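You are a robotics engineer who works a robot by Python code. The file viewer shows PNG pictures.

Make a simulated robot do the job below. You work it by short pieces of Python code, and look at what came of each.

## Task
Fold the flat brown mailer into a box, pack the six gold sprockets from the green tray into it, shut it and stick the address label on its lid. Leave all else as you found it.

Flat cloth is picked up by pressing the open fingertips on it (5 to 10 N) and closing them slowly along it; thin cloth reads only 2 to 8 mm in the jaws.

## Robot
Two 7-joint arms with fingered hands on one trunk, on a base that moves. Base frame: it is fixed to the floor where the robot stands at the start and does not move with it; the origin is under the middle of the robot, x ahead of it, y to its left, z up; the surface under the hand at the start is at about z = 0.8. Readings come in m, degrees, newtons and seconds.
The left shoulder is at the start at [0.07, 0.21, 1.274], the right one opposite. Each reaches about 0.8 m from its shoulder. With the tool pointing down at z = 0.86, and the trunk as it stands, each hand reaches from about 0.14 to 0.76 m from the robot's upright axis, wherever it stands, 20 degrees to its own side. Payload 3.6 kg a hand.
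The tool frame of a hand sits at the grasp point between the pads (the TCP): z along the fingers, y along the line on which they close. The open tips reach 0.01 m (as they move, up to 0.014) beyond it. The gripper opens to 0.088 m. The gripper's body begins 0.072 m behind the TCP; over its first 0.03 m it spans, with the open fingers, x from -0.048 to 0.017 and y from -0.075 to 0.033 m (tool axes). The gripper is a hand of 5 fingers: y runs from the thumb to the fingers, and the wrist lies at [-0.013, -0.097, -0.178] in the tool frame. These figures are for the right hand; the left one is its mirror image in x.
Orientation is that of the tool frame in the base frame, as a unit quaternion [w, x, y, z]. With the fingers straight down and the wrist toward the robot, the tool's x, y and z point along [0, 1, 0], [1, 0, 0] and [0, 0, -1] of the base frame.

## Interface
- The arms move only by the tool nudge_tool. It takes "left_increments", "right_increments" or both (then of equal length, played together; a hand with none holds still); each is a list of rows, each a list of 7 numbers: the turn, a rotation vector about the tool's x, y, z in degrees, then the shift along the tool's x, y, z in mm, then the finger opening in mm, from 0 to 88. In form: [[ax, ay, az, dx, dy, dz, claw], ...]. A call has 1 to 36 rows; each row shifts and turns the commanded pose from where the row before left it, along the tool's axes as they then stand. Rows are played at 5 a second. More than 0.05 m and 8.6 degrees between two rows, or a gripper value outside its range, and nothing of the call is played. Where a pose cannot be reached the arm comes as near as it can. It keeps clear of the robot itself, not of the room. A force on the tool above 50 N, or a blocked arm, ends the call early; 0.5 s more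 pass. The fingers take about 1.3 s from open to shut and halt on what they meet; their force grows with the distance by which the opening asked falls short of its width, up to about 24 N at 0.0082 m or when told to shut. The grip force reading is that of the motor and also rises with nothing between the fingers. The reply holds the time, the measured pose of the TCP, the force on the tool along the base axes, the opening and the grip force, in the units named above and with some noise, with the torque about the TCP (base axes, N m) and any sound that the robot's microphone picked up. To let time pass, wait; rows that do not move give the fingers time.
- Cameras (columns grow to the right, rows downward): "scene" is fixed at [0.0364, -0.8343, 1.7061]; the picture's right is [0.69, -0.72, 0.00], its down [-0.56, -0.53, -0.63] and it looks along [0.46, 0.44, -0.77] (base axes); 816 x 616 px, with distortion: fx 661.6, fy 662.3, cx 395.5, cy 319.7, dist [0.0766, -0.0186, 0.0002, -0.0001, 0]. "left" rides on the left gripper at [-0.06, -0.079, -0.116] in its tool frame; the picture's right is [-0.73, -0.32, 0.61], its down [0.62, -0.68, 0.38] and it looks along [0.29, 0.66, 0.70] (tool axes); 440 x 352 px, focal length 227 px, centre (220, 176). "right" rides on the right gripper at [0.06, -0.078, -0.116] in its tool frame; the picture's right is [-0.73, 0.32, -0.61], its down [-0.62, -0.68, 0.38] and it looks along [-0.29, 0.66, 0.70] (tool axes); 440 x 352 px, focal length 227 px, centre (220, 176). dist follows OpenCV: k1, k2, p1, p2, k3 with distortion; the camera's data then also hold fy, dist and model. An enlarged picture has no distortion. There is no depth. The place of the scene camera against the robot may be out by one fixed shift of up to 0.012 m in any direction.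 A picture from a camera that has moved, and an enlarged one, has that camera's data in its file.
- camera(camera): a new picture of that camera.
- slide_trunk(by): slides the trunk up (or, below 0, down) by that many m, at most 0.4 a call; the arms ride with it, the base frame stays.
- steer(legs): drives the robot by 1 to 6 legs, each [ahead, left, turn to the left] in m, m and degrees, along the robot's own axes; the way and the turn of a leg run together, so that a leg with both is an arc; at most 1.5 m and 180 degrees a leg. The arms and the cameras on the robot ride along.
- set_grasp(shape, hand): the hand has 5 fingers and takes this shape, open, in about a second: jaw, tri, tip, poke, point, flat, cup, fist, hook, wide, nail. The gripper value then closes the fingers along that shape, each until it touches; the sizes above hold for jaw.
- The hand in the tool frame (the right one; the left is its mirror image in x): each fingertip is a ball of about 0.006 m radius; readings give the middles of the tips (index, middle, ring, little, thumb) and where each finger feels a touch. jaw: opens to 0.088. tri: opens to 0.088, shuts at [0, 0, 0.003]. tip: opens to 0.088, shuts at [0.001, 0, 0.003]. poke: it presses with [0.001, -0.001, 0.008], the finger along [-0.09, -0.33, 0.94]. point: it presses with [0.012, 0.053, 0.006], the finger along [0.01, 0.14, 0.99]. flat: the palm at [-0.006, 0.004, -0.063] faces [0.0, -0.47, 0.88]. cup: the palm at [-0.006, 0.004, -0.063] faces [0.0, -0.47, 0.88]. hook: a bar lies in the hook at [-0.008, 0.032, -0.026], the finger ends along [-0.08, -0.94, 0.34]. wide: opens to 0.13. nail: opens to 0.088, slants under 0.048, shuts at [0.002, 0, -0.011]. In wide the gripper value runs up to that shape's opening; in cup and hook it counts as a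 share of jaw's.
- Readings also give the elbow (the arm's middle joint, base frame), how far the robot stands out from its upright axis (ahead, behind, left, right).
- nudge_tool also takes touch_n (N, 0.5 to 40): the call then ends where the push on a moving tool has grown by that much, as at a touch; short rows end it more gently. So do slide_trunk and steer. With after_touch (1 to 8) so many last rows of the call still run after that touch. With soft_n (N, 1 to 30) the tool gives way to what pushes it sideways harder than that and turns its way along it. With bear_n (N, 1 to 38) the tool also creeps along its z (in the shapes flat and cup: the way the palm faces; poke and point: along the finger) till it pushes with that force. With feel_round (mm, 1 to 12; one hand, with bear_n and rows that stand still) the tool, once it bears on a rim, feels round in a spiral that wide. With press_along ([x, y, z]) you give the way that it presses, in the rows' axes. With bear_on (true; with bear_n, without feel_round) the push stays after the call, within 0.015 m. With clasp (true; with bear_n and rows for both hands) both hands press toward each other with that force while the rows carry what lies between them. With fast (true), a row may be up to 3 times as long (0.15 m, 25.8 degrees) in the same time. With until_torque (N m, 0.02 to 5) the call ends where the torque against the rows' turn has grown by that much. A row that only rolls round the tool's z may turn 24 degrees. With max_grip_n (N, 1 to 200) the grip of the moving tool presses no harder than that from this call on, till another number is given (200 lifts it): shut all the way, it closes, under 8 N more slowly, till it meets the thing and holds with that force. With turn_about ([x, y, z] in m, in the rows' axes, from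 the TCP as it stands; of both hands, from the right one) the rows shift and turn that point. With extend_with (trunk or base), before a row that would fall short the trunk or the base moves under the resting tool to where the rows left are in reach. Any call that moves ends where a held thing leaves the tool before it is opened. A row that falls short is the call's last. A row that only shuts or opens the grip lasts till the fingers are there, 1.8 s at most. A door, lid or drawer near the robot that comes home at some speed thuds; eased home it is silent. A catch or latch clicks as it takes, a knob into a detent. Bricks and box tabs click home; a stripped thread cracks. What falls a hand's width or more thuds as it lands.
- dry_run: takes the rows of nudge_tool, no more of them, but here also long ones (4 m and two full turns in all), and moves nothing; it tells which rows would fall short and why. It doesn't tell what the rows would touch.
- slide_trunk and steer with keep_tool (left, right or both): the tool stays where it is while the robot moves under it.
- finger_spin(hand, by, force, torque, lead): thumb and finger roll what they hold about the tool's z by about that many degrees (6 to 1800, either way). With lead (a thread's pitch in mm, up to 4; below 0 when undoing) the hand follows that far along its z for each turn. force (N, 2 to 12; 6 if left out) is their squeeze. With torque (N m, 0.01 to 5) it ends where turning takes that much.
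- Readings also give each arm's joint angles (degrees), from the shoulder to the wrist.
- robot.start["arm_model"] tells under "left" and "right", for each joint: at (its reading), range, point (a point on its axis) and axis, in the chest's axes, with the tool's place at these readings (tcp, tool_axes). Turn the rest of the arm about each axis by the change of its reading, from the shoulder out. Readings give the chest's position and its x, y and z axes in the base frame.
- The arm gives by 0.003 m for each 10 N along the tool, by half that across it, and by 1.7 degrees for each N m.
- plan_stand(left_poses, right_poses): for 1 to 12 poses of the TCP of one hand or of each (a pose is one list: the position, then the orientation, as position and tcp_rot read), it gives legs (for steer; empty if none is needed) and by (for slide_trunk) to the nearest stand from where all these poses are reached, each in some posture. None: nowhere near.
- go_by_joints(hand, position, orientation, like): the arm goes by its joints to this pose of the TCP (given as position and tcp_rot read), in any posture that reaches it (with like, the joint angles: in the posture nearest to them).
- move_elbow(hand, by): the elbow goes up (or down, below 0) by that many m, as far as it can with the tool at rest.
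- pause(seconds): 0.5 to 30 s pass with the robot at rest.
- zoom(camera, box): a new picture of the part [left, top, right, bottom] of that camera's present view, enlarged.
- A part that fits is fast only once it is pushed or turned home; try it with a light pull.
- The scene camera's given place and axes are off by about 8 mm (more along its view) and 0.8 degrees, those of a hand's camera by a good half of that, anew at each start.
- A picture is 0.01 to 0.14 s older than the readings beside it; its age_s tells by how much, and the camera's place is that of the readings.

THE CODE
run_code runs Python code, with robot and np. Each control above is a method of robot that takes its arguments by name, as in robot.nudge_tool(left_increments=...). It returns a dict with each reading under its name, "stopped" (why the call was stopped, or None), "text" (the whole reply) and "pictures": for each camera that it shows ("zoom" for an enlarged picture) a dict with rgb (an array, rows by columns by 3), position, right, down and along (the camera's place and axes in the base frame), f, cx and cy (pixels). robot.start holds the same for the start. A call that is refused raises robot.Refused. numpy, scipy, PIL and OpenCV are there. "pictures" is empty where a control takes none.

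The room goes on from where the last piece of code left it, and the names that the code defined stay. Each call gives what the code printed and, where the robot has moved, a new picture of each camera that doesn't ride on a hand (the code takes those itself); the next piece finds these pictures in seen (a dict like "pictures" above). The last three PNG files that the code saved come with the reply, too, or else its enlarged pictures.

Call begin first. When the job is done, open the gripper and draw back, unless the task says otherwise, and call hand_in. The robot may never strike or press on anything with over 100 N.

Request:
begin()

```text
The code runs in /workdir/runs/start0.
time: 0.0
left_position: [0.5585, -0.1018, 1.1791]
left_tcp_rot: [-0.002, 0.707, 0.707, 0.0]
left_force: [0.3, -0.4, -1.0]
left_wrist_torque: [-0.01, 0.02, 0.0]
left_opening: 0.0877
left_gripper_force: 0.1
left_shape: jaw
left_fingertips: [[-0.0048, 0.0486, 0.002], [0.008, 0.0505, 0.0035], [0.0227, 0.0501, 0.0003], [0.0358, 0.0479, -0.0161], [0.0002, -0.05, 0.0007]]
left_joint angles: [107.1, 1.3, -96.4, 79.0, -108.5, 79.9, -99.5]
left_elbow: [0.3637, 0.1888, 1.3607]
right_position: [0.2724, -0.3963, 0.9968]
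right_tcp_rot: [-0.001, 0.708, 0.707, -0.001]
right_force: [0.1, 0.5, -1.5]
right_wrist_torque: [-0.01, -0.02, -0.01]
right_opening: 0.0876
right_gripper_force: 0.0
right_shape: jaw
right_fingertips: [[0.0053, 0.0486, 0.0021], [-0.0091, 0.0505, 0.0029], [-0.023, 0.05, 0.0002], [-0.0354, 0.0478, -0.0159], [0.0004, -0.0495, 0.0017]]
right_joint angles: [-46.2, 29.4, 51.2, 143.5, 57.1, -74.9, -0.6]
right_elbow: [-0.1019, -0.3802, 1.0822]
trunk travel left (down, up): [-0.81, 0.13]
robot x, y, heading: [-0.0017, -0.0019, 0.0]
stands out: [0.623, 0.267, 0.267, 0.47]
chest position: [0.0024, -0.0012, 1.2728]
chest axes: [[1.0, 0.0, -0.0017], [0.0, 1.0, 0.0015], [0.0017, -0.0015, 1.0]]
at 0 s; pictures: scene
```

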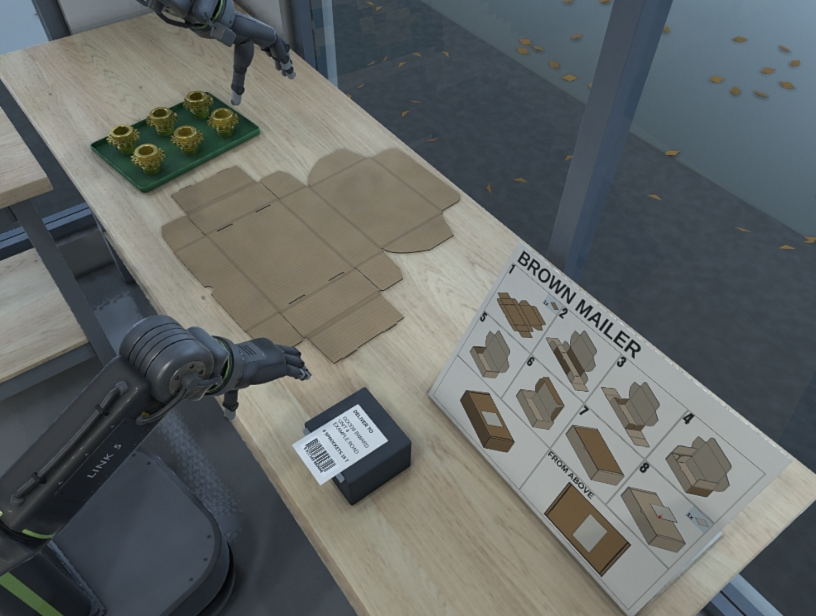

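```python
from PIL import Image
import json
def save(p,name):
    Image.fromarray(np.asarray(p['rgb']).astype(np.uint8)).save(name)
r=robot.zoom(camera='scene',box=[420,230,816,616]); save(r['pictures']['zoom'],'a.png')
print({k:v for k,v in r['pictures']['zoom'].items() if k!='rgb'}, r['pictures']['zoom']['rgb'].shape)
r=robot.zoom(camera='scene',box=[140,120,480,380]); save(r['pictures']['zoom'],'b.png')
print(robot.start.keys())
print(robot.start['arm_model'])
print({k:v for k,v in robot.start['pictures']['scene'].items() if k!='rgb'})
```

```text
{'position': array([ 0.0364, -0.8343,  1.7061]), 'right': array([ 0.6897, -0.7241,  0.    ]), 'down': array([-0.5601, -0.5334, -0.6339]), 'along': array([ 0.459 ,  0.4372, -0.7735]), 'f': 1062.1, 'cx': 140.0, 'cy': 143.5, 'age_s': 0.079} (612, 816, 3)
dict_keys(['stopped', 'text', 'time', 'left_position', 'left_tcp_rot', 'left_force', 'left_wrist_torque', 'left_opening', 'left_gripper_force', 'left_shape', 'left_fingertips', 'left_joint angles', 'left_elbow', 'right_position', 'right_tcp_rot', 'right_force', 'right_wrist_torque', 'right_opening', 'right_gripper_force', 'right_shape', 'right_fingertips', 'right_joint angles', 'right_elbow', 'trunk travel left (down, up)', 'robot x, y, heading', 'stands out', 'chest position', 'chest axes', 'pictures', 'arm_model'])
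{'left': {'at': [107.11, 1.32, -96.44, 79.0, -108.52, 79.86, -99.52], 'range': [[-66.0, 170.0], [-23.0, 147.0], [-147.0, 147.0], [2.0, 144.0], [-164.0, 164.0], [-81.0, 81.0], [-172.0, 172.0]], 'point': [[0.0679, 0.1443, 0.0], [0.0679, 0.2122, -0.0001], [0.1558, 0.2144, 0.0272], [0.3625, 0.1905, 0.0878], [0.4115, 0.1062, 0.093], [0.4582, -0.0861, 0.0849], [0.4914, -0.0861, 0.0411]], 'axis': [[0.0, -1.0, 0.0015], [-0.2958, 0.0014, 0.9552], [-0.955, -0.0234, -0.2957], [0.2915, 0.1107, -0.9501], [-0.2362, 0.9709, 0.0407], [0.7864, 0.1664, 0.5949], [-0.6034, 0.0011, 0.7974]], 'slides': [False, False, False, False, False, False, False], 'tcp': [0.5555, -0.0989, -0.0927], 'tool_axes': [[-0.0001, 1.0, -0.0014], [1.0, 0.0001, 0.002], [0.002, -0.0014, -1.0]]}, 'right': {'at': [-46.21, 29.36, 51.23, 143.48, 57.05, -74.87, -0.64], 'range': [[-66.0, 170.0], [-23.0, 147.0], [-147.0, 147.0], [2.0, 144.0], [-164.0, 164.0], [-81.0, 81.0], [-172.0, 172.0]], 'point': [[0.0679, -0.1404, 0.0005], [0.0679, -0.2084, 0.0006], [0.0101, -0.2536, -0.055], [-0.1042, -0.3788, -0.1899], [-0.0121, -0.4042, -0.1698], [0.1715, -0.4061, -0.0956], [0.2047, -0.4062, -0.1395]], 'axis': [[0.0, -1.0, 0.0015], [-0.6932, 0.0011, 0.7208], [-0.6282, -0.4911, -0.6034], [-0.3192, -0.5446, 0.7756], [0.9271, -0.0099, 0.3746], [-0.0089, -1.0, -0.0046], [0.6036, -0.0017, -0.7973]], 'slides': [False, False, False, False, False, False, False], 'tcp': [0.2688, -0.3939, -0.2733], 'tool_axes': [[0.0, 1.0, -0.0021], [1.0, 0.0, 0.0023], [0.0023, -0.0021, -1.0]]}}
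{'position': array([ 0.0364, -0.8343,  1.7061]), 'right': array([ 0.6897, -0.7241,  0.    ]), 'down': array([-0.5601, -0.5334, -0.6339]), 'along': array([ 0.459 ,  0.4372, -0.7735]), 'f': 661.6, 'cx': 395.5, 'cy': 319.7, 'fy': 662.3, 'dist': array([ 0.0766, -0.0186,  0.0002, -0.0001,  0.    ]), 'model': 'radial', 'age_s': 0.079}
at 0 s; pictures: a.png, b.png
```

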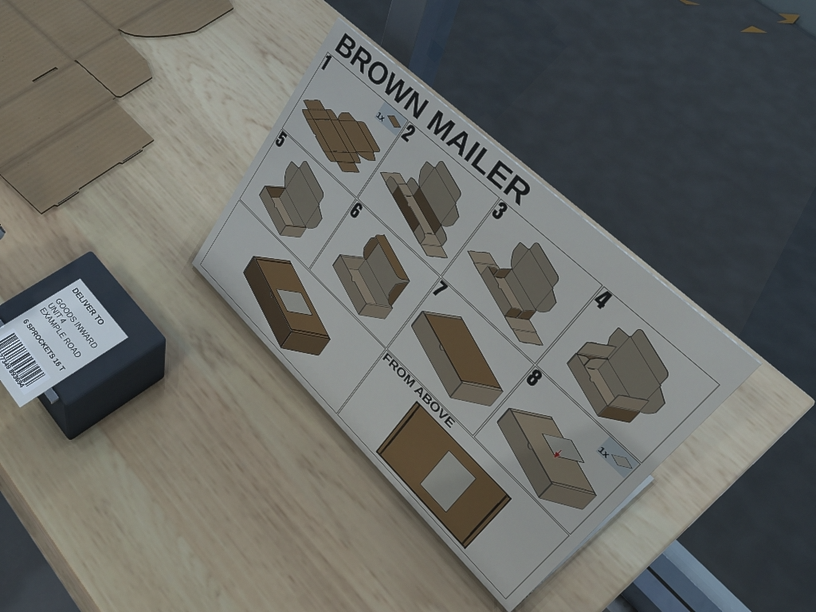

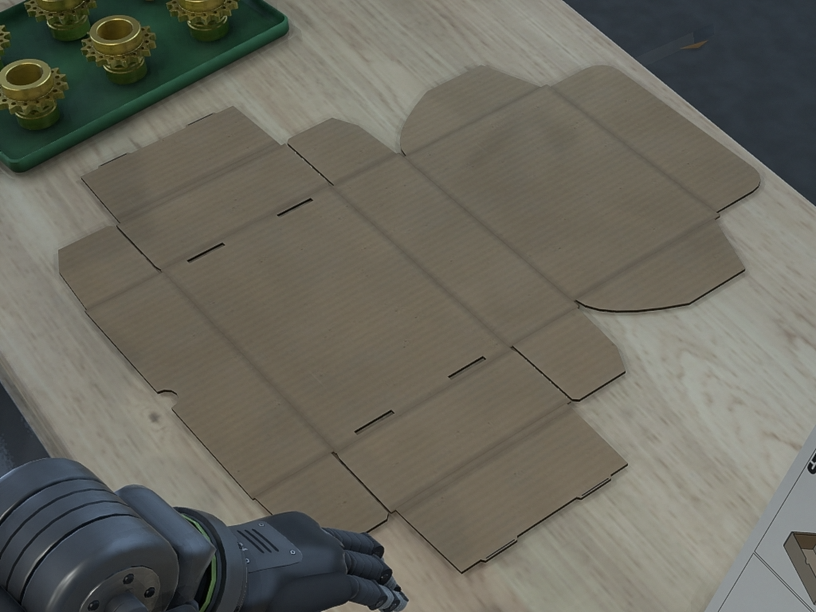

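```python
import cv2
def zoom(box,name,cam='scene'):
    r=robot.zoom(camera=cam,box=box); p=r['pictures']['zoom']; save(p,name); return p
zoom([460,260,620,400],'a.png')
zoom([580,350,760,510],'b.png')
zoom([450,360,630,500],'c.png')
```

```text
at 0 s; pictures: a.png, b.png, c.png
```

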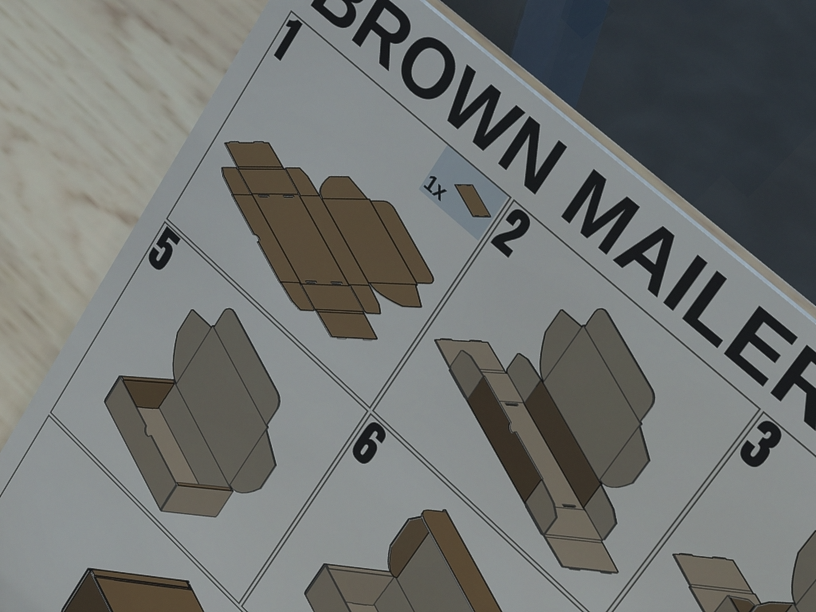

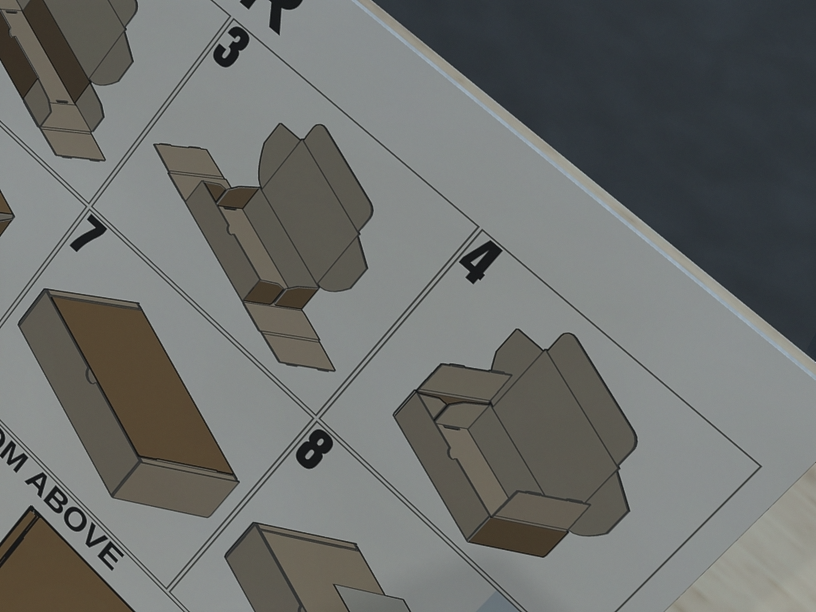

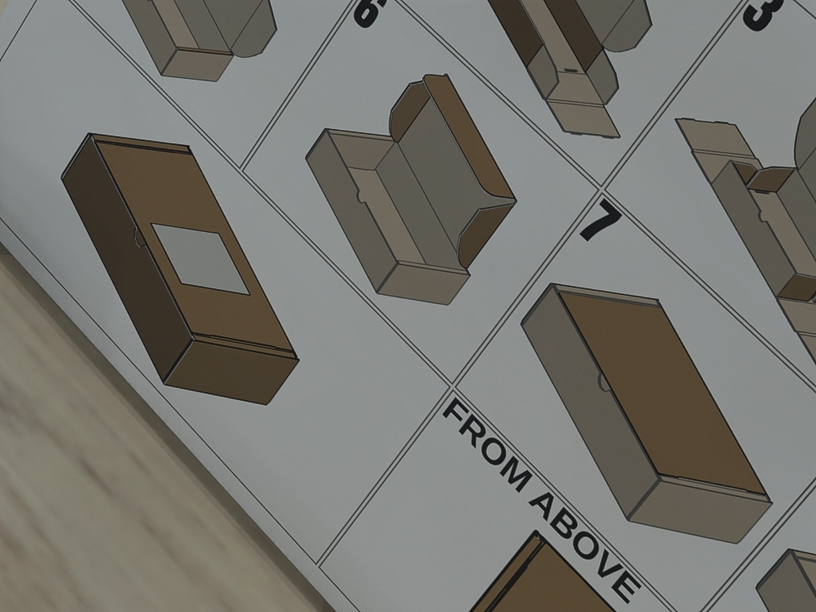

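```python
zoom([530,440,730,590],'a.png')
zoom([270,370,450,510],'b.png')
zoom([80,70,280,210],'c.png')
```

```text
at 0 s; pictures: a.png, b.png, c.png
```

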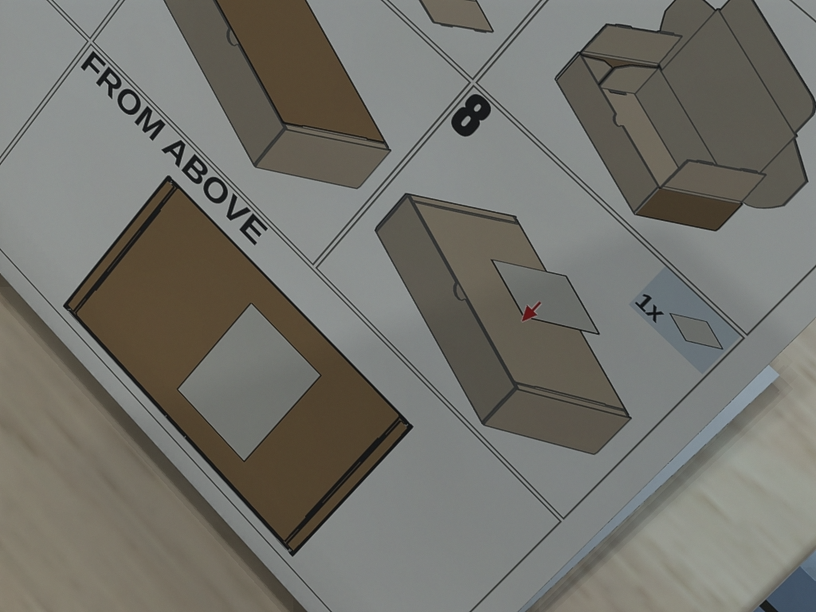

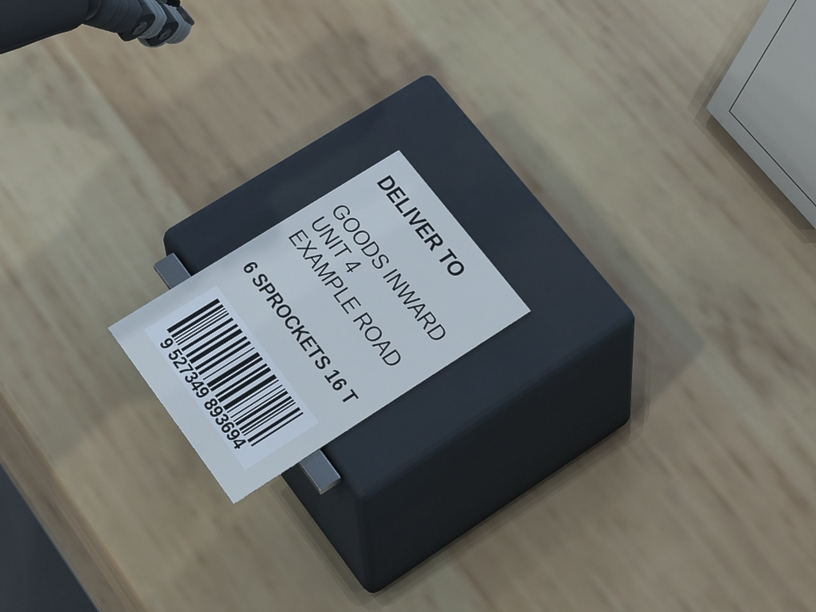

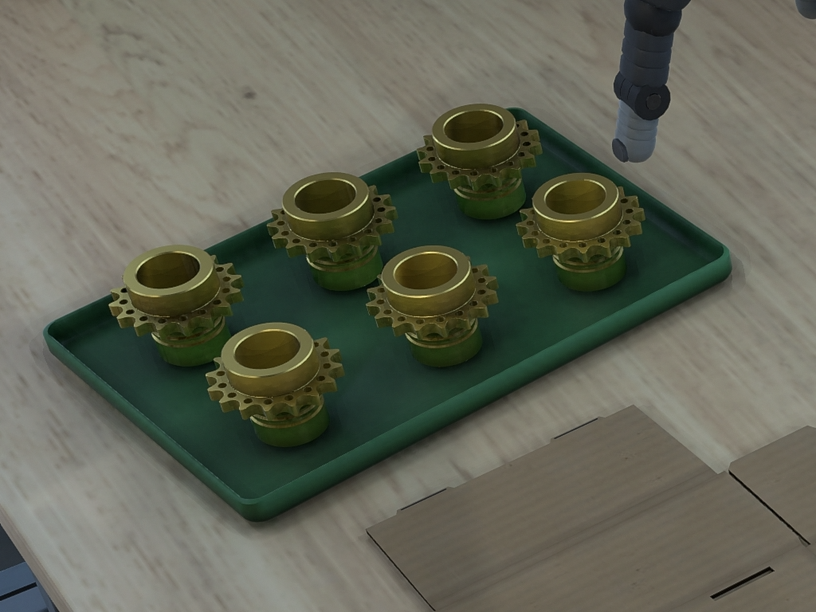

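```python
src = r'''
import numpy as np, cv2
from PIL import Image, ImageDraw
from scipy.spatial.transform import Rotation as Rot
def save(p,name):
    Image.fromarray(np.asarray(p['rgb'] if isinstance(p,dict) else p).astype(np.uint8)).save(name)
def camR(p):
    R=np.array([p['right'],p['down'],p['along']],float)
    u,s,vt=np.linalg.svd(R); return u@vt
def K(p):
    return np.array([[p['f'],0,p['cx']],[0,p.get('fy',p['f']) or p['f'],p['cy']],[0,0,1.]])
def D(p):
    d=p.get('dist',None)
    return np.zeros(5) if d is None else np.array(d,float)
def proj(p,X):
    X=np.atleast_2d(np.array(X,float)); c=(X-p['position'])@camR(p).T
    x=c[:,0]/c[:,2]; y=c[:,1]/c[:,2]; k1,k2,p1,p2,k3=D(p)
    r2=x*x+y*y; g=1+k1*r2+k2*r2*r2+k3*r2**3
    xd=x*g+2*p1*x*y+p2*(r2+2*x*x); yd=y*g+p1*(r2+2*y*y)+2*p2*x*y
    k=K(p); return np.stack([k[0,0]*xd+k[0,2],k[1,1]*yd+k[1,2]],1)
def ray(p,uv):
    uv=np.atleast_2d(np.array(uv,float))
    n=cv2.undistortPoints(uv.reshape(-1,1,2),K(p),D(p)).reshape(-1,2)
    d=np.c_[n,np.ones(len(n))]@camR(p); return d/np.linalg.norm(d,axis=1)[:,None]
def onz(p,uv,z):
    d=ray(p,uv); o=np.array(p['position']); t=(z-o[2])/d[:,2]; return o+d*t[:,None]
def onplane(p,uv,n,c):
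    d=ray(p,uv); o=np.array(p['position']); n=np.array(n,float); t=(c-o@n)/(d@n); return o+d*t[:,None]
def tri(obs):
    A=np.zeros((3,3)); b=np.zeros(3)
    for p,uv in obs:
        d=ray(p,uv)[0]; M=np.eye(3)-np.outer(d,d); A+=M; b+=M@np.array(p['position'])
    X=np.linalg.solve(A,b)
    return X,[np.round(proj(p,X)[0]-uv,1) for p,uv in obs]
def rect(p,x0,x1,y0,y1,z,res=0.001,grid=0.05):
    # picture up = +x, left = +y
    xs=np.arange(x1,x0,-res); ys=np.arange(y1,y0,-res)
    XX,YY=np.meshgrid(xs,ys,indexing='ij')
    uv=proj(p,np.c_[XX.ravel(),YY.ravel(),np.full(XX.size,z)]).reshape(XX.shape+(2,)).astype(np.float32)
    im=cv2.remap(np.asarray(p['rgb']).astype(np.uint8),uv[...,0],uv[...,1],cv2.INTER_CUBIC)
    if grid:
        ov=im.copy()
        for x in np.arange(np.ceil(x0/grid),np.floor(x1/grid)+1)*grid:
            v=int(round((x1-x)/res)); cv2.line(ov,(0,v),(im.shape[1],v),(255,255,0),1)
        for y in np.arange(np.ceil(y0/grid),np.floor(y1/grid)+1)*grid:
            u=int(round((y1-y)/res)); cv2.line(ov,(u,0),(u,im.shape[0]),(255,255,0),1)
        im=cv2.addWeighted(im,0.75,ov,0.25,0)
        for x in np.arange(np.ceil(x0/grid),np.floor(x1/grid)+1)*grid:
            v=int(round((x1-x)/res)); cv2.putText(im,'%.2f'%x,(0,v-2),0,0.38,(255,0,0),1)
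        for y in np.arange(np.ceil(y0/grid),np.floor(y1/grid)+1)*grid:
            u=int(round((y1-y)/res)); cv2.putText(im,'%.2f'%y,(u+1,10),0,0.38,(255,0,0),1)
    return im
def q2R(q): return Rot.from_quat([q[1],q[2],q[3],q[0]]).as_matrix()
def R2q(R):
    q=Rot.from_matrix(R).as_quat(); return [q[3],q[0],q[1],q[2]]
def rv(axis,deg):
    a=np.array(axis,float); return Rot.from_rotvec(a/np.linalg.norm(a)*np.radians(deg)).as_matrix()
def Rx(d): return rv([1,0,0],d)
def Ry(d): return rv([0,1,0],d)
def Rz(d): return rv([0,0,1],d)
RD=np.array([[0,1,0],[1,0,0],[0,0,-1.]]).T
'''
open('lib.py','w').write(src); exec(src)
np.set_printoptions(precision=4,suppress=True,linewidth=150)
pz=zoom([140,120,480,380],'b.png')
save(rect(pz,0.2,0.8,-0.42,0.24,0.8,res=0.0007),'a.png')
p0=robot.camera(camera='scene')['pictures']['scene']
save(rect(p0,0.0,0.95,-0.95,0.65,0.8,res=0.0014,grid=0.1),'c.png')
```

```text
at 0 s; pictures: b.png, a.png, c.png
```

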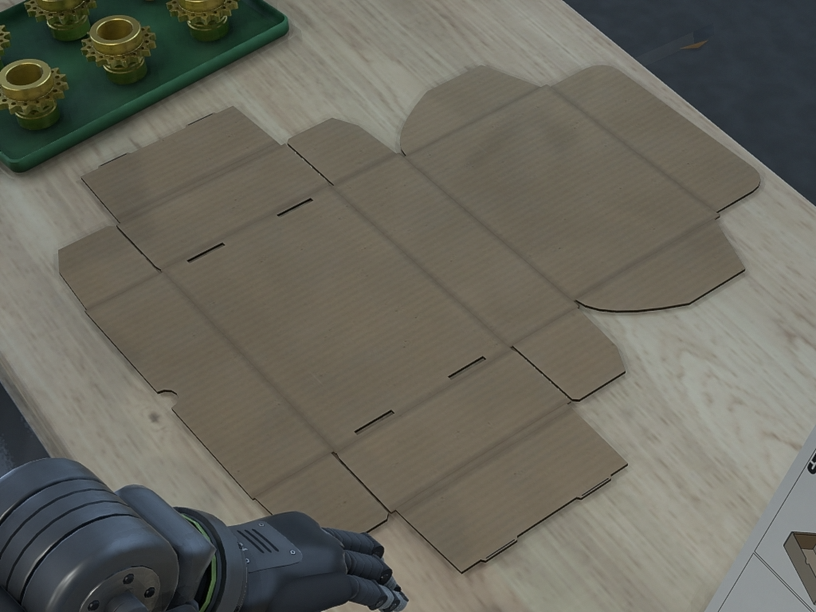

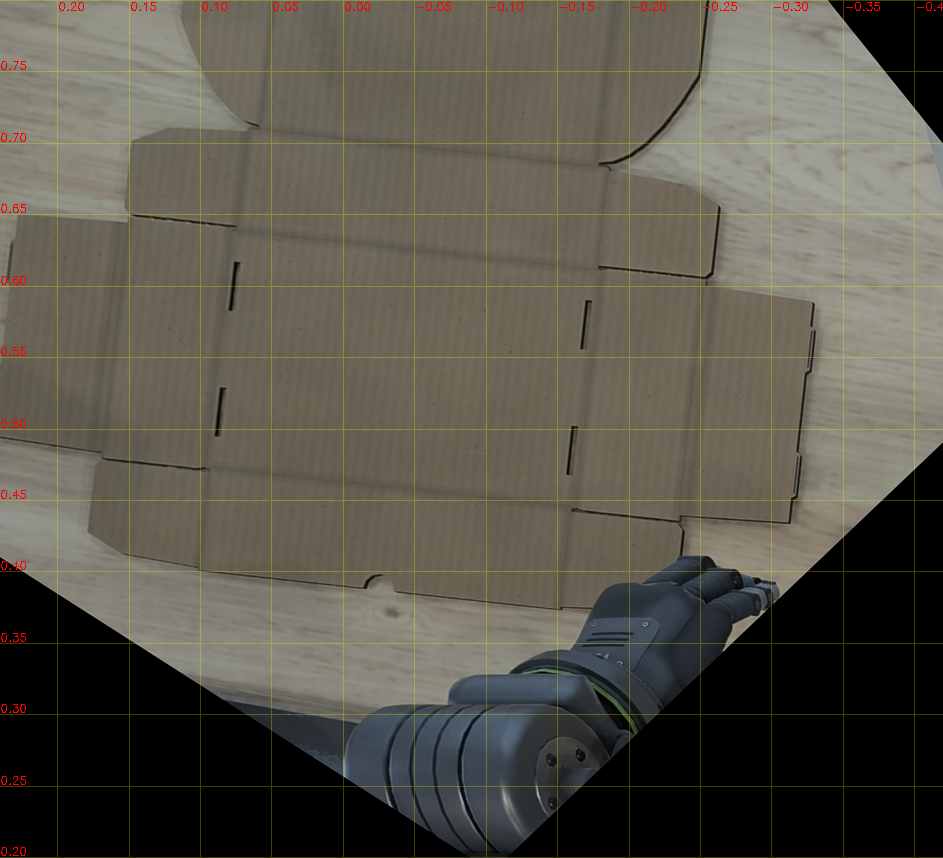

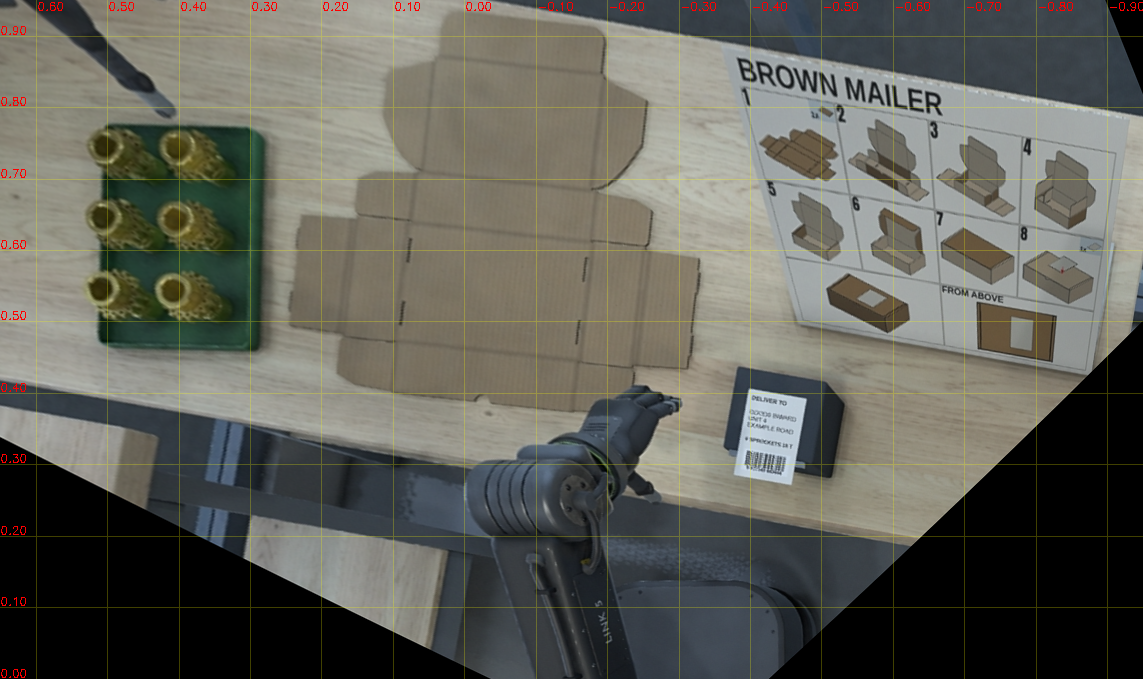

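```python
import time
pl=robot.camera(camera='left')['pictures']['left']; pr=robot.camera(camera='right')['pictures']['right']
save(cv2.resize(np.hstack([pl['rgb'],pr['rgb']]),None,fx=1.6,fy=1.6,interpolation=cv2.INTER_CUBIC),'a.png')
print({k:v for k,v in pl.items() if k!='rgb'})
r=robot.camera(camera='left'); print(r.keys()); print(r['text'])
```

```text
{'position': array([ 0.4804, -0.1629,  1.2964]), 'right': array([-0.3232, -0.7252, -0.6079]), 'down': array([-0.6829,  0.6235, -0.3807]), 'along': array([ 0.6552,  0.2921, -0.6967]), 'f': 227.0, 'cx': 220.0, 'cy': 176.0, 'age_s': 0.034}
dict_keys(['stopped', 'text', 'taken', 'pictures'])
taken
at 0 s; pictures: a.png
```

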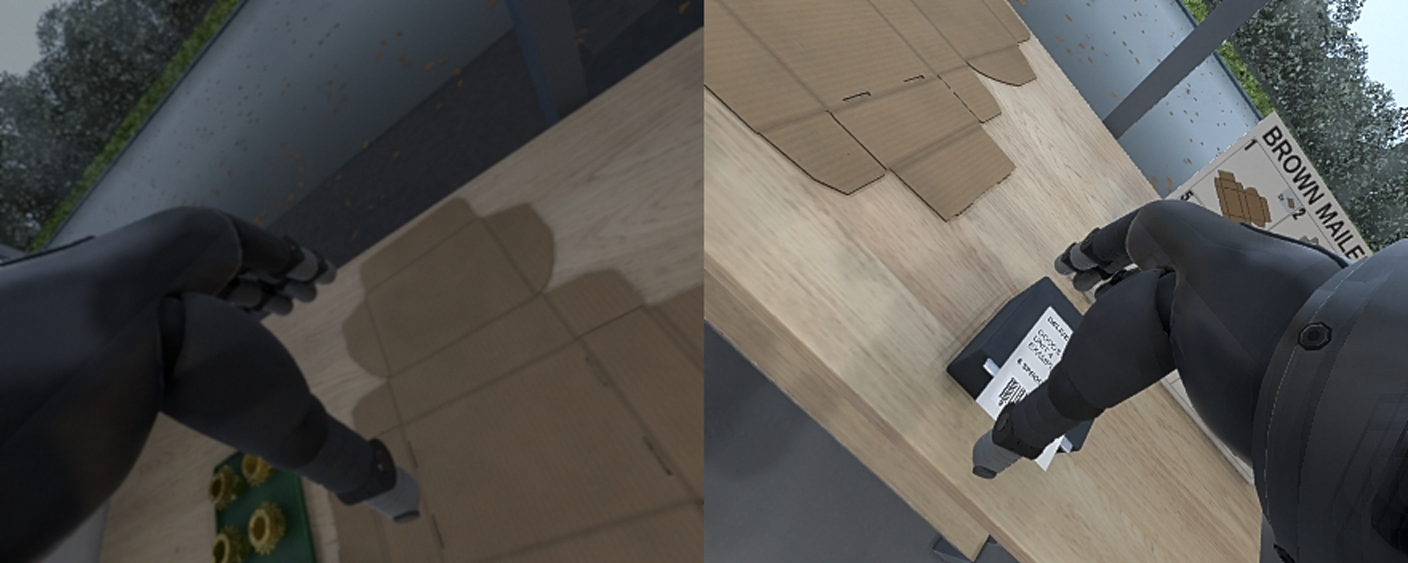

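```python
pa=zoom([0,0,220,176],'a.png','right')
pb=zoom([40,60,200,170],'b.png','right')
pc=zoom([200,110,440,352],'c.png','left')
print(pa['rgb'].shape)
```

```text
(352, 440, 3)
at 0 s; pictures: a.png, b.png, c.png
```

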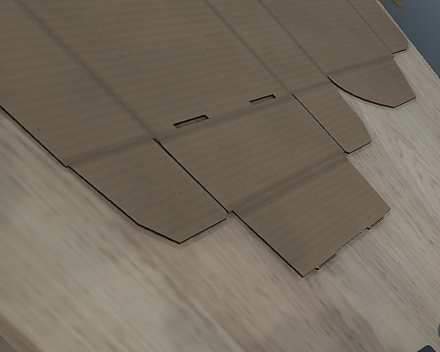

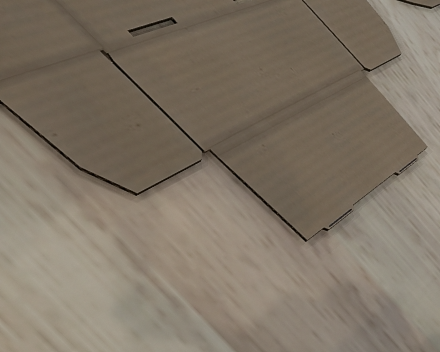

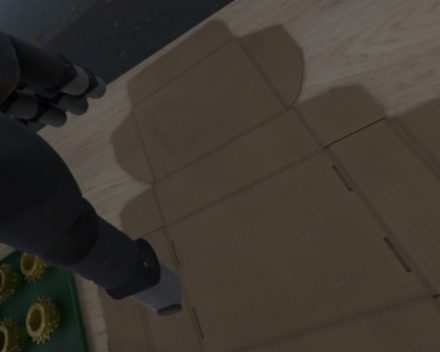

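```python
for n,a,b in [('innerR front',(462,573),(303,277)),('innerR back',(627,465),(390,210)),('earFR',(389,516),(228,217)),('base FR',(332,452),(155,139)),('base BR',(512,346),(293,94)),('earBR tip',(625,372),(371,142)),('lid flap tip',(745,269),(416,97)),('lid hinge R',(577,301),(329,78)),('front wall top R',(252,497),(66,166)),('slot1 a',(356,431),(175,126)),('slot2 b',(485,358),(274,96))]:
    print(n,tri([(pz,a),(pa,b)]))
```

```text
innerR front (array([ 0.424 , -0.328 ,  0.8311]), [array([ 0.6, -5.2]), array([-0.9,  4.6])])
innerR back (array([ 0.5719, -0.344 ,  0.8245]), [array([0.1, 0.7]), array([ 0. , -0.5])])
earFR (array([ 0.4143, -0.2649,  0.8443]), [array([-0. , -2.1]), array([-0.1,  2.2])])
base FR (array([ 0.416 , -0.2053,  0.8591]), [array([0.3, 1.4]), array([-0.3, -1.8])])
base BR (array([ 0.5887, -0.2092,  0.8352]), [array([1.7, 4.8]), array([-0.8, -4.9])])
earBR tip (array([ 0.6351, -0.2836,  0.826 ]), [array([0.9, 4. ]), array([-0.1, -3.3])])
lid flap tip (array([ 0.7857, -0.2768,  0.8228]), [array([2.1, 6.5]), array([-0.1, -4.9])])
lid hinge R (array([ 0.6603, -0.2096,  0.8307]), [array([2.4, 6.4]), array([-0.8, -6.1])])
front wall top R (array([ 0.3456, -0.2098,  0.8793]), [array([-0.1, -1.1]), array([0.2, 1.6])])
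slot1 a (array([ 0.4426, -0.1994,  0.853 ]), [array([0.8, 2.9]), array([-0.7, -3.6])])
slot2 b (array([ 0.5655, -0.2035,  0.836 ]), [array([1.6, 4.5]), array([-0.8, -4.6])])
at 0 s; pictures: none, as the robot has not moved
```

```python
src2 = r'''
from scipy.spatial.transform import Slerp
from scipy.optimize import least_squares
S=dict(robot.start) if 'S' not in globals() else S
GRIP={'left':88.,'right':88.} if 'GRIP' not in globals() else GRIP
CMD={} if 'CMD' not in globals() else CMD
def upd(r):
    for k,v in r.items():
        if k!='pictures': S[k]=v
    return r
def pose(h): return np.array(S[h+'_position'],float), q2R(S[h+'_tcp_rot'])
def tips(h):
    p,R=pose(h); return p+np.array(S[h+'_fingertips'])@R.T
def rep(hs=('left','right'),r=None):
    if isinstance(hs,str): hs=[hs]
    for h in hs:
        p,R=pose(h)
        print(h[0].upper(),'p',np.round(p,4),'F',S[h+'_force'],'op',S[h+'_opening'],'gf',S[h+'_gripper_force'],'J',np.round(S[h+'_joint angles']).astype(int))
    ex=[l for l in S['text'].split('\n') if not any(l.startswith(k) for k in ('time','left_p','left_tcp','left_f','left_w','left_o','left_g','left_s','left_j','left_e','right_p','right_tcp','right_f','right_w','right_o','right_g','right_s','right_j','right_e','trunk','robot x','stands','chest'))]
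    if S['stopped'] or ex: print('   stop:',S['stopped'],'|',' ; '.join(ex))
def interp(p0,R0,p1,R1,n):
    w=Rot.from_matrix(R0.T@R1).as_rotvec()
    return [(p0+(p1-p0)*(i/n),R0@Rot.from_rotvec(w*i/n).as_matrix()) for i in range(1,n+1)]
def nsteps(p0,R0,p1,R1,step,ang):
    a=np.degrees(np.linalg.norm(Rot.from_matrix(R0.T@R1).as_rotvec()))
    return max(1,int(np.ceil(np.linalg.norm(p1-p0)/step-1e-6)),int(np.ceil(a/ang-1e-6)))
def mkrows(p,R,poses,gs):
    rows=[]
    for (p1,R1),g in zip(poses,gs):
        w=np.degrees(Rot.from_matrix(R.T@R1).as_rotvec()); d=R.T@(p1-p)*1000
        rows.append([float(x) for x in (*w,*d,g)]); p,R=p1,R1
    return rows
def plan(ways,step=0.03,ang=7.,frm='meas'):
    # ways: {hand:[(p,R[,g]),...]} equal lengths
    hs=list(ways); st={h:(CMD[h] if frm=='cmd' and h in CMD else pose(h)) for h in hs}
    cur=dict(st); g={h:GRIP[h] for h in hs}; P={h:[] for h in hs}; G={h:[] for h in hs}
    for i in range(len(ways[hs[0]])):
        t={}
        for h in hs:
            w=ways[h][i]; t[h]=(cur[h][0] if w[0] is None else np.array(w[0],float), cur[h][1] if w[1] is None else np.array(w[1]), g[h] if len(w)<3 or w[2] is None else w[2])
        n=max(nsteps(*cur[h],t[h][0],t[h][1],step,ang) for h in hs)
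        for h in hs:
            P[h]+=interp(*cur[h],t[h][0],t[h][1],n); G[h]+=[g[h]+(t[h][2]-g[h])*(k+1)/n for k in range(n)]
            cur[h]=t[h][:2]; g[h]=t[h][2]
    return {h:mkrows(*st[h],P[h],G[h]) for h in hs},P,G
def run(ways,step=0.03,ang=7.,frm='meas',hold=0,quiet=False,**kw):
    rows,P,G=plan(ways,step,ang,frm); hs=list(rows)
    for h in hs:
        rows[h]+=[[0,0,0,0,0,0,float(G[h][-1])]]*hold; P[h]+=[P[h][-1]]*hold; G[h]+=[G[h][-1]]*hold
    n=len(rows[hs[0]])
    for i in range(0,n,36):
        r=upd(robot.nudge_tool(**{h+'_increments':rows[h][i:i+36] for h in hs},**kw))
        j=min(i+36,n)-1
        for h in hs: GRIP[h]=G[h][j]; CMD[h]=P[h][j]
        if r['stopped'] or 'bear_n' in kw or 'soft_n' in kw:
            for h in hs: CMD[h]=pose(h)
        if r['stopped']: break
    if not quiet:
        rep(hs)
        for h in hs:
            p,R=pose(h); e=np.linalg.norm(p-P[h][-1][0]); a=np.degrees(np.linalg.norm(Rot.from_matrix(R.T@P[h][-1][1]).as_rotvec()))
            if e>0.002 or a>1.5: print('   ',h,'off target by',np.round(p-P[h][-1][0],4),round(a,1),'deg')
    return r
def go(h,p=None,R=None,g=None,**kw): return run({h:[(p,R,g)]},**kw)
def path(h,ways,**kw): return run({h:ways},**kw)
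def rel(h,d,g=None,**kw):
    p,R=CMD[h] if kw.get('frm')=='cmd' and h in CMD else pose(h)
    return go(h,p+np.array(d,float),R,g,**kw)
def dry(h,ways,step=0.5,ang=60):
    rows,P,G=plan({h:ways},step,ang); r=robot.dry_run(**{h+'_increments':rows[h][:36]}); print(r['text']); return r
def grip(h,g,n=1,**kw):
    r=upd(robot.nudge_tool(**{h+'_increments':[[0,0,0,0,0,0,float(g)]]*n},**kw)); GRIP[h]=g; rep(h); return r
def shape(h,s):
    r=upd(robot.set_grasp(shape=s,hand=h)); GRIP[h]=130. if s=='wide' else 88.; return r
def wait(t=0.5): return upd(robot.pause(seconds=t))
def cam(c): return robot.camera(camera=c)['pictures'][c]
def zoom(box,name=None,cam='scene'):
    p=robot.zoom(camera=cam,box=[int(round(b)) for b in box])['pictures']['zoom']
    if name: save(p,name)
    return p
AM=robot.start['arm_model']
def chest(): return np.array(S['chest position']),np.array(S['chest axes']).T
def fk(h,q,all=False,ch=None):
    m=AM[h]; R=np.eye(3); t=np.zeros(3); pts=[]
    for i in range(7):
        a=np.array(m['axis'][i]); c=np.array(m['point'][i]); pts.append(R@c+t)
        Ri=rv(a,q[i]-m['at'][i]); t=R@(c-Ri@c)+t; R=R@Ri
    c0,Rc=chest() if ch is None else ch
    p=c0+Rc@(R@np.array(m['tcp'])+t); Rt=Rc@R@np.array(m['tool_axes']).T
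    return (p,Rt,[c0+Rc@x for x in pts]) if all else (p,Rt)
def ik(h,p,R,q0=None,ch=None,margin=2,w=2e-5):
    q0=np.array(S[h+'_joint angles'] if q0 is None else q0,float); rg=np.array(AM[h]['range'])
    lo,hi=rg[:,0]+margin,rg[:,1]-margin; q0=np.clip(q0,lo+.01,hi-.01)
    def f(q):
        pp,RR=fk(h,q,ch=ch); return np.r_[pp-p,0.15*Rot.from_matrix(RR.T@R).as_rotvec(),w*(q-q0)]
    s=least_squares(f,q0,bounds=(lo,hi),max_nfev=60); e=f(s.x)
    return s.x,np.linalg.norm(e[:3]),np.degrees(np.linalg.norm(e[3:6])/0.15)
def ori(z,y):
    z=np.array(z,float); z/=np.linalg.norm(z); y=np.array(y,float); y=y-z*(y@z); y/=np.linalg.norm(y)
    return np.c_[np.cross(y,z),y,z]
'''
open('lib2.py','w').write(src2); exec(src2)
for h in ('left','right'): print(fk(h,S[h+'_joint angles']),pose(h))
print(RD)
dry('left',[((0.40,0.22,1.05),RD)])
dry('right',[((0.38,-0.22,1.0),RD)])
print(ik('left',np.array([0.40,0.22,1.05]),RD)); print(ik('left',np.array([0.40,0.22,1.05]),RD,q0=[-20,30,-50,120,-50,-60,0]))
```

```text
(array([ 0.5575, -0.1002,  1.1791]), array([[-0.0003,  1.    , -0.0003],
       [ 1.    ,  0.0003, -0.0002],
       [-0.0002, -0.0003, -1.    ]])) (array([ 0.5585, -0.1018,  1.1791]), array([[ 0.    ,  1.    , -0.0028],
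       [ 1.    ,  0.    ,  0.0028],
       [ 0.0028, -0.0028, -1.    ]]))
(array([ 0.2708, -0.3943,  0.9985]), array([[-0.0009,  1.    ,  0.0002],
       [ 1.    ,  0.0009,  0.0004],
       [ 0.0004,  0.0002, -1.    ]])) (array([ 0.2724, -0.3963,  0.9968]), array([[ 0.0014,  1.    , -0.0028],
       [ 1.    , -0.0014,  0.    ],
       [-0.    , -0.0028, -1.    ]]))
[[ 0.  1.  0.]
 [ 1.  0.  0.]
 [ 0.  0. -1.]]
left hand would fall short: row 1 (row 1: joint 4 at its end (1 is at the shoulder); short by 0.006 m and 0.0 degrees; the last pose is in reach with the trunk moved by 0.05 m; with extend_with the robot looks for a place from which the rows are in reach)
left fingertips at the last pose, as now bent (base frame): [[0.449, 0.215, 1.047], [0.45, 0.229, 1.046], [0.45, 0.243, 1.049], [0.448, 0.256, 1.065], [0.35, 0.22, 1.048]]
right hand would fall short: row 1 (row 1: joint 4 at its end (1 is at the shoulder); short by 0.197 m and 0.0 degrees; the last pose is in reach with the trunk moved by 0.05 m; with extend_with the robot looks for a place from which the rows are in reach)
right fingertips at the last pose, as now bent (base frame): [[0.427, -0.214, 1.001], [0.428, -0.228, 1.0], [0.428, -0.242, 1.003], [0.426, -0.255, 1.019], [0.328, -0.219, 1.001]]
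(array([ 104.5006,   71.2293, -116.2883,  142.    , -131.9455,   69.187 ,  -99.824 ]), np.float64(0.00547521920019007), np.float64(2.3098679402167313))
(array([ -5.689 , -21.    ,   2.6851, 142.    , -19.1473, -79.    , -18.7725]), np.float64(0.04890873554580652), np.float64(18.571430844652696))
at 0 s; pictures: scene
```

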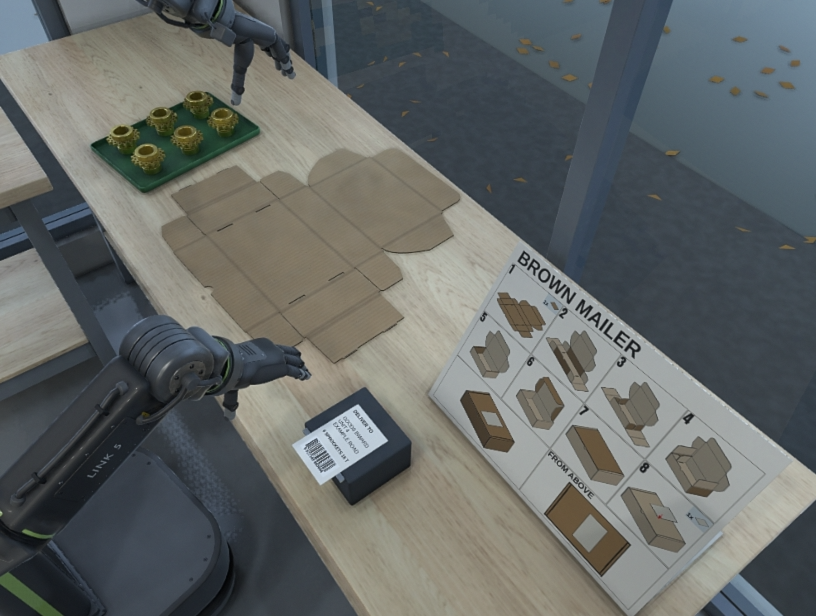

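```python
def iks(h,p,R,n=25,ch=None,seed=0):
    rg=np.array(AM[h]['range']); rs=np.random.RandomState(seed); out=[]
    for i in range(n):
        q,e,a=ik(h,np.array(p,float),R,q0=rs.uniform(rg[:,0],rg[:,1]),ch=ch,w=1e-6)
        if e<0.002 and a<1:
            m=np.min(np.minimum(q-rg[:,0],rg[:,1]-q)); out.append((m,q,fk(h,q,True,ch)[2][3]))
    out.sort(key=lambda x:-x[0]); return out
for h,p in [('left',(0.5,0.15,0.95)),('right',(0.5,-0.2,0.95))]:
    for m,q,e in iks(h,p,RD,20): print(h,round(m),np.round(q),np.round(e,2))
```

```text
left 16 [  82.   47. -109.  116. -146.   65.  -91.] [0.3  0.42 1.23]
left 9 [ 105.   35. -138.  116.   36.  -52.  109.] [0.33 0.37 1.32]
left 7 [  56.   48.  -78.  116. -151.   74. -108.] [0.26 0.42 1.15]
left 5 [ 52.  47. -72. 116.  28. -76.  69.] [0.26 0.42 1.14]
left 5 [  51.   47.  -71.  116. -152.   76. -111.] [0.26 0.42 1.14]
left 4 [ 48.  46. -68. 116.  27. -77.  67.] [0.25 0.41 1.13]
left 2 [  43.   44.  -62.  116. -155.   79. -117.] [0.24 0.41 1.11]
left 2 [  43.   44.  -62.  116. -155.   79. -117.] [0.24 0.41 1.11]
left 2 [ 43.  44. -62. 116.  25. -79.  63.] [0.24 0.41 1.11]
left 2 [ 43.  44. -62. 116.  25. -79.  63.] [0.24 0.41 1.11]
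left 2 [ 43.  44. -62. 116.  25. -79.  63.] [0.24 0.41 1.11]
right 16 [  63.   57.  -86.  117. -147.   65. -108.] [ 0.24 -0.45  1.19]
right 11 [ 48.  55. -68. 117.  31. -70.  64.] [ 0.23 -0.44  1.15]
right 10 [  47.   54.  -66.  117. -149.   71. -117.] [ 0.22 -0.44  1.14]
right 9 [ 104.   46. -138.  117.   34.  -49.  101.] [ 0.3  -0.42  1.31]
right 9 [  42.   53.  -61.  117. -150.   72. -120.] [ 0.22 -0.44  1.13]
right 5 [ 32.  48. -47. 117.  27. -76.  52.] [ 0.2  -0.42  1.1 ]
right 4 [ 29.  47. -44. 117.  26. -77.  50.] [ 0.2  -0.42  1.09]
right 4 [  29.   46.  -43.  117. -154.   77. -130.] [ 0.2  -0.42  1.09]
right 3 [ 27.  45. -41. 117.  25. -78.  48.] [ 0.2  -0.41  1.08]
right 2 [ 26.  44. -38. 117.  25. -79.  47.] [ 0.19 -0.41  1.07]
right 2 [  26.   44.  -38.  117. -155.   79. -133.] [ 0.19 -0.41  1.07]
at 0 s; pictures: none, as the robot has not moved
```

```python
upd(robot.slide_trunk(by=0.08)); rep()
print(S['chest position'])
for m,q,e in iks('left',(0.47,0.22,1.05),Rz(-30)@RD,12): print(round(m),np.round(q),np.round(e,2))
dry('left',[((0.52,0.2,1.15),Rz(-15)@RD),((0.47,0.22,1.05),Rz(-30)@RD)])
dry('right',[((0.40,-0.36,1.05),Rz(15)@RD),((0.45,-0.25,1.0),Rz(30)@RD)])
```

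```text
L p [ 0.5589 -0.1007  1.2575] F [-0.5, 0.1, -0.1] op 0.0877 gf 0.2 J [ 107    1  -96   79 -108   80 -100]
R p [ 0.2721 -0.3964  1.0779] F [0.3, 0.4, 0.6] op 0.0876 gf 0.1 J [-46  29  51 143  57 -75  -1]
[0.0024, -0.003, 1.3543]
25 [ 33.  63. -47. 119.  53. -56.  20.] [0.17 0.47 1.23]
21 [ 27.  60. -40. 119.  53. -60.  17.] [0.17 0.47 1.21]
20 [  55.   68.  -74.  119. -126.   48. -152.] [0.19 0.48 1.28]
9 [  27.   60.  -39.  119. -128.   60. -163.] [0.17 0.47 1.21]
7 [ -59.  130.   23.  119. -149.   20. -101.] [0.26 0.44 1.44]
5 [  20.   55.  -30.  119. -129.   65. -167.] [0.16 0.45 1.19]
2 [ 11.  38. -11. 119.  45. -79.  -1.] [0.15 0.39 1.12]
every row is in reach
left fingertips at the last pose, as now bent (base frame): [[0.51, 0.19, 1.049], [0.518, 0.201, 1.048], [0.525, 0.214, 1.051], [0.53, 0.226, 1.067], [0.427, 0.244, 1.049]]
every row is in reach
right fingertips at the last pose, as now bent (base frame): [[0.489, -0.221, 0.999], [0.497, -0.232, 0.998], [0.504, -0.244, 1.001], [0.509, -0.257, 1.017], [0.406, -0.275, 1.0]]
at 2 s; pictures: scene
```

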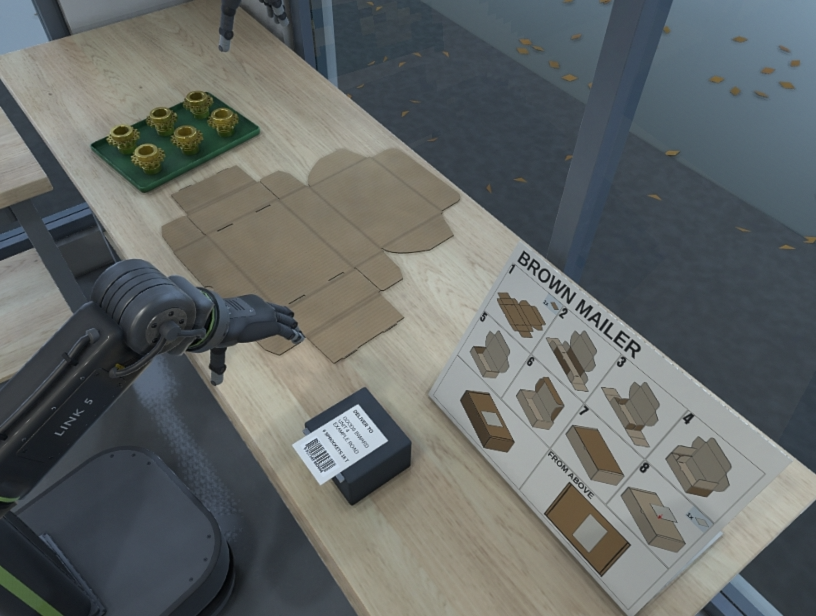

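```python
try:
    upd(robot.go_by_joints(hand='left',position=[0.47,0.22,1.10],orientation=R2q(Rz(-30)@RD),like=[33,63,-47,119,53,-56,20])); rep('left')
except robot.Refused as e: print('refused',e)
path('right',[((0.40,-0.36,1.05),Rz(15)@RD),((0.45,-0.25,1.0),Rz(30)@RD)])
def both(name='a.png'):
    pl=cam('left'); pr=cam('right')
    L=np.clip(255*(pl['rgb']/255.)**0.7*1.15,0,255)
    save(cv2.resize(np.hstack([L,pr['rgb']]).astype(np.uint8),None,fx=1.6,fy=1.6,interpolation=cv2.INTER_CUBIC),name); return pl,pr
pl,pr=both()
```

```text
L p [0.4707 0.2204 1.0996] F [0.1, -0.8, 0.3] op 0.0882 gf 0.1 J [ 38  64 -44 123  59 -63  20]
R p [ 0.4512 -0.25    1.0016] F [0.6, -0.2, -1.0] op 0.0877 gf 0.0 J [  3  50 -16 117  49 -62   0]
   stop: None | right joints allow a turn about the tool's z of: [40.0, -190.0]
    right off target by [0.0012 0.     0.0016] 0.4 deg
at 8 s; pictures: scene, a.png
```

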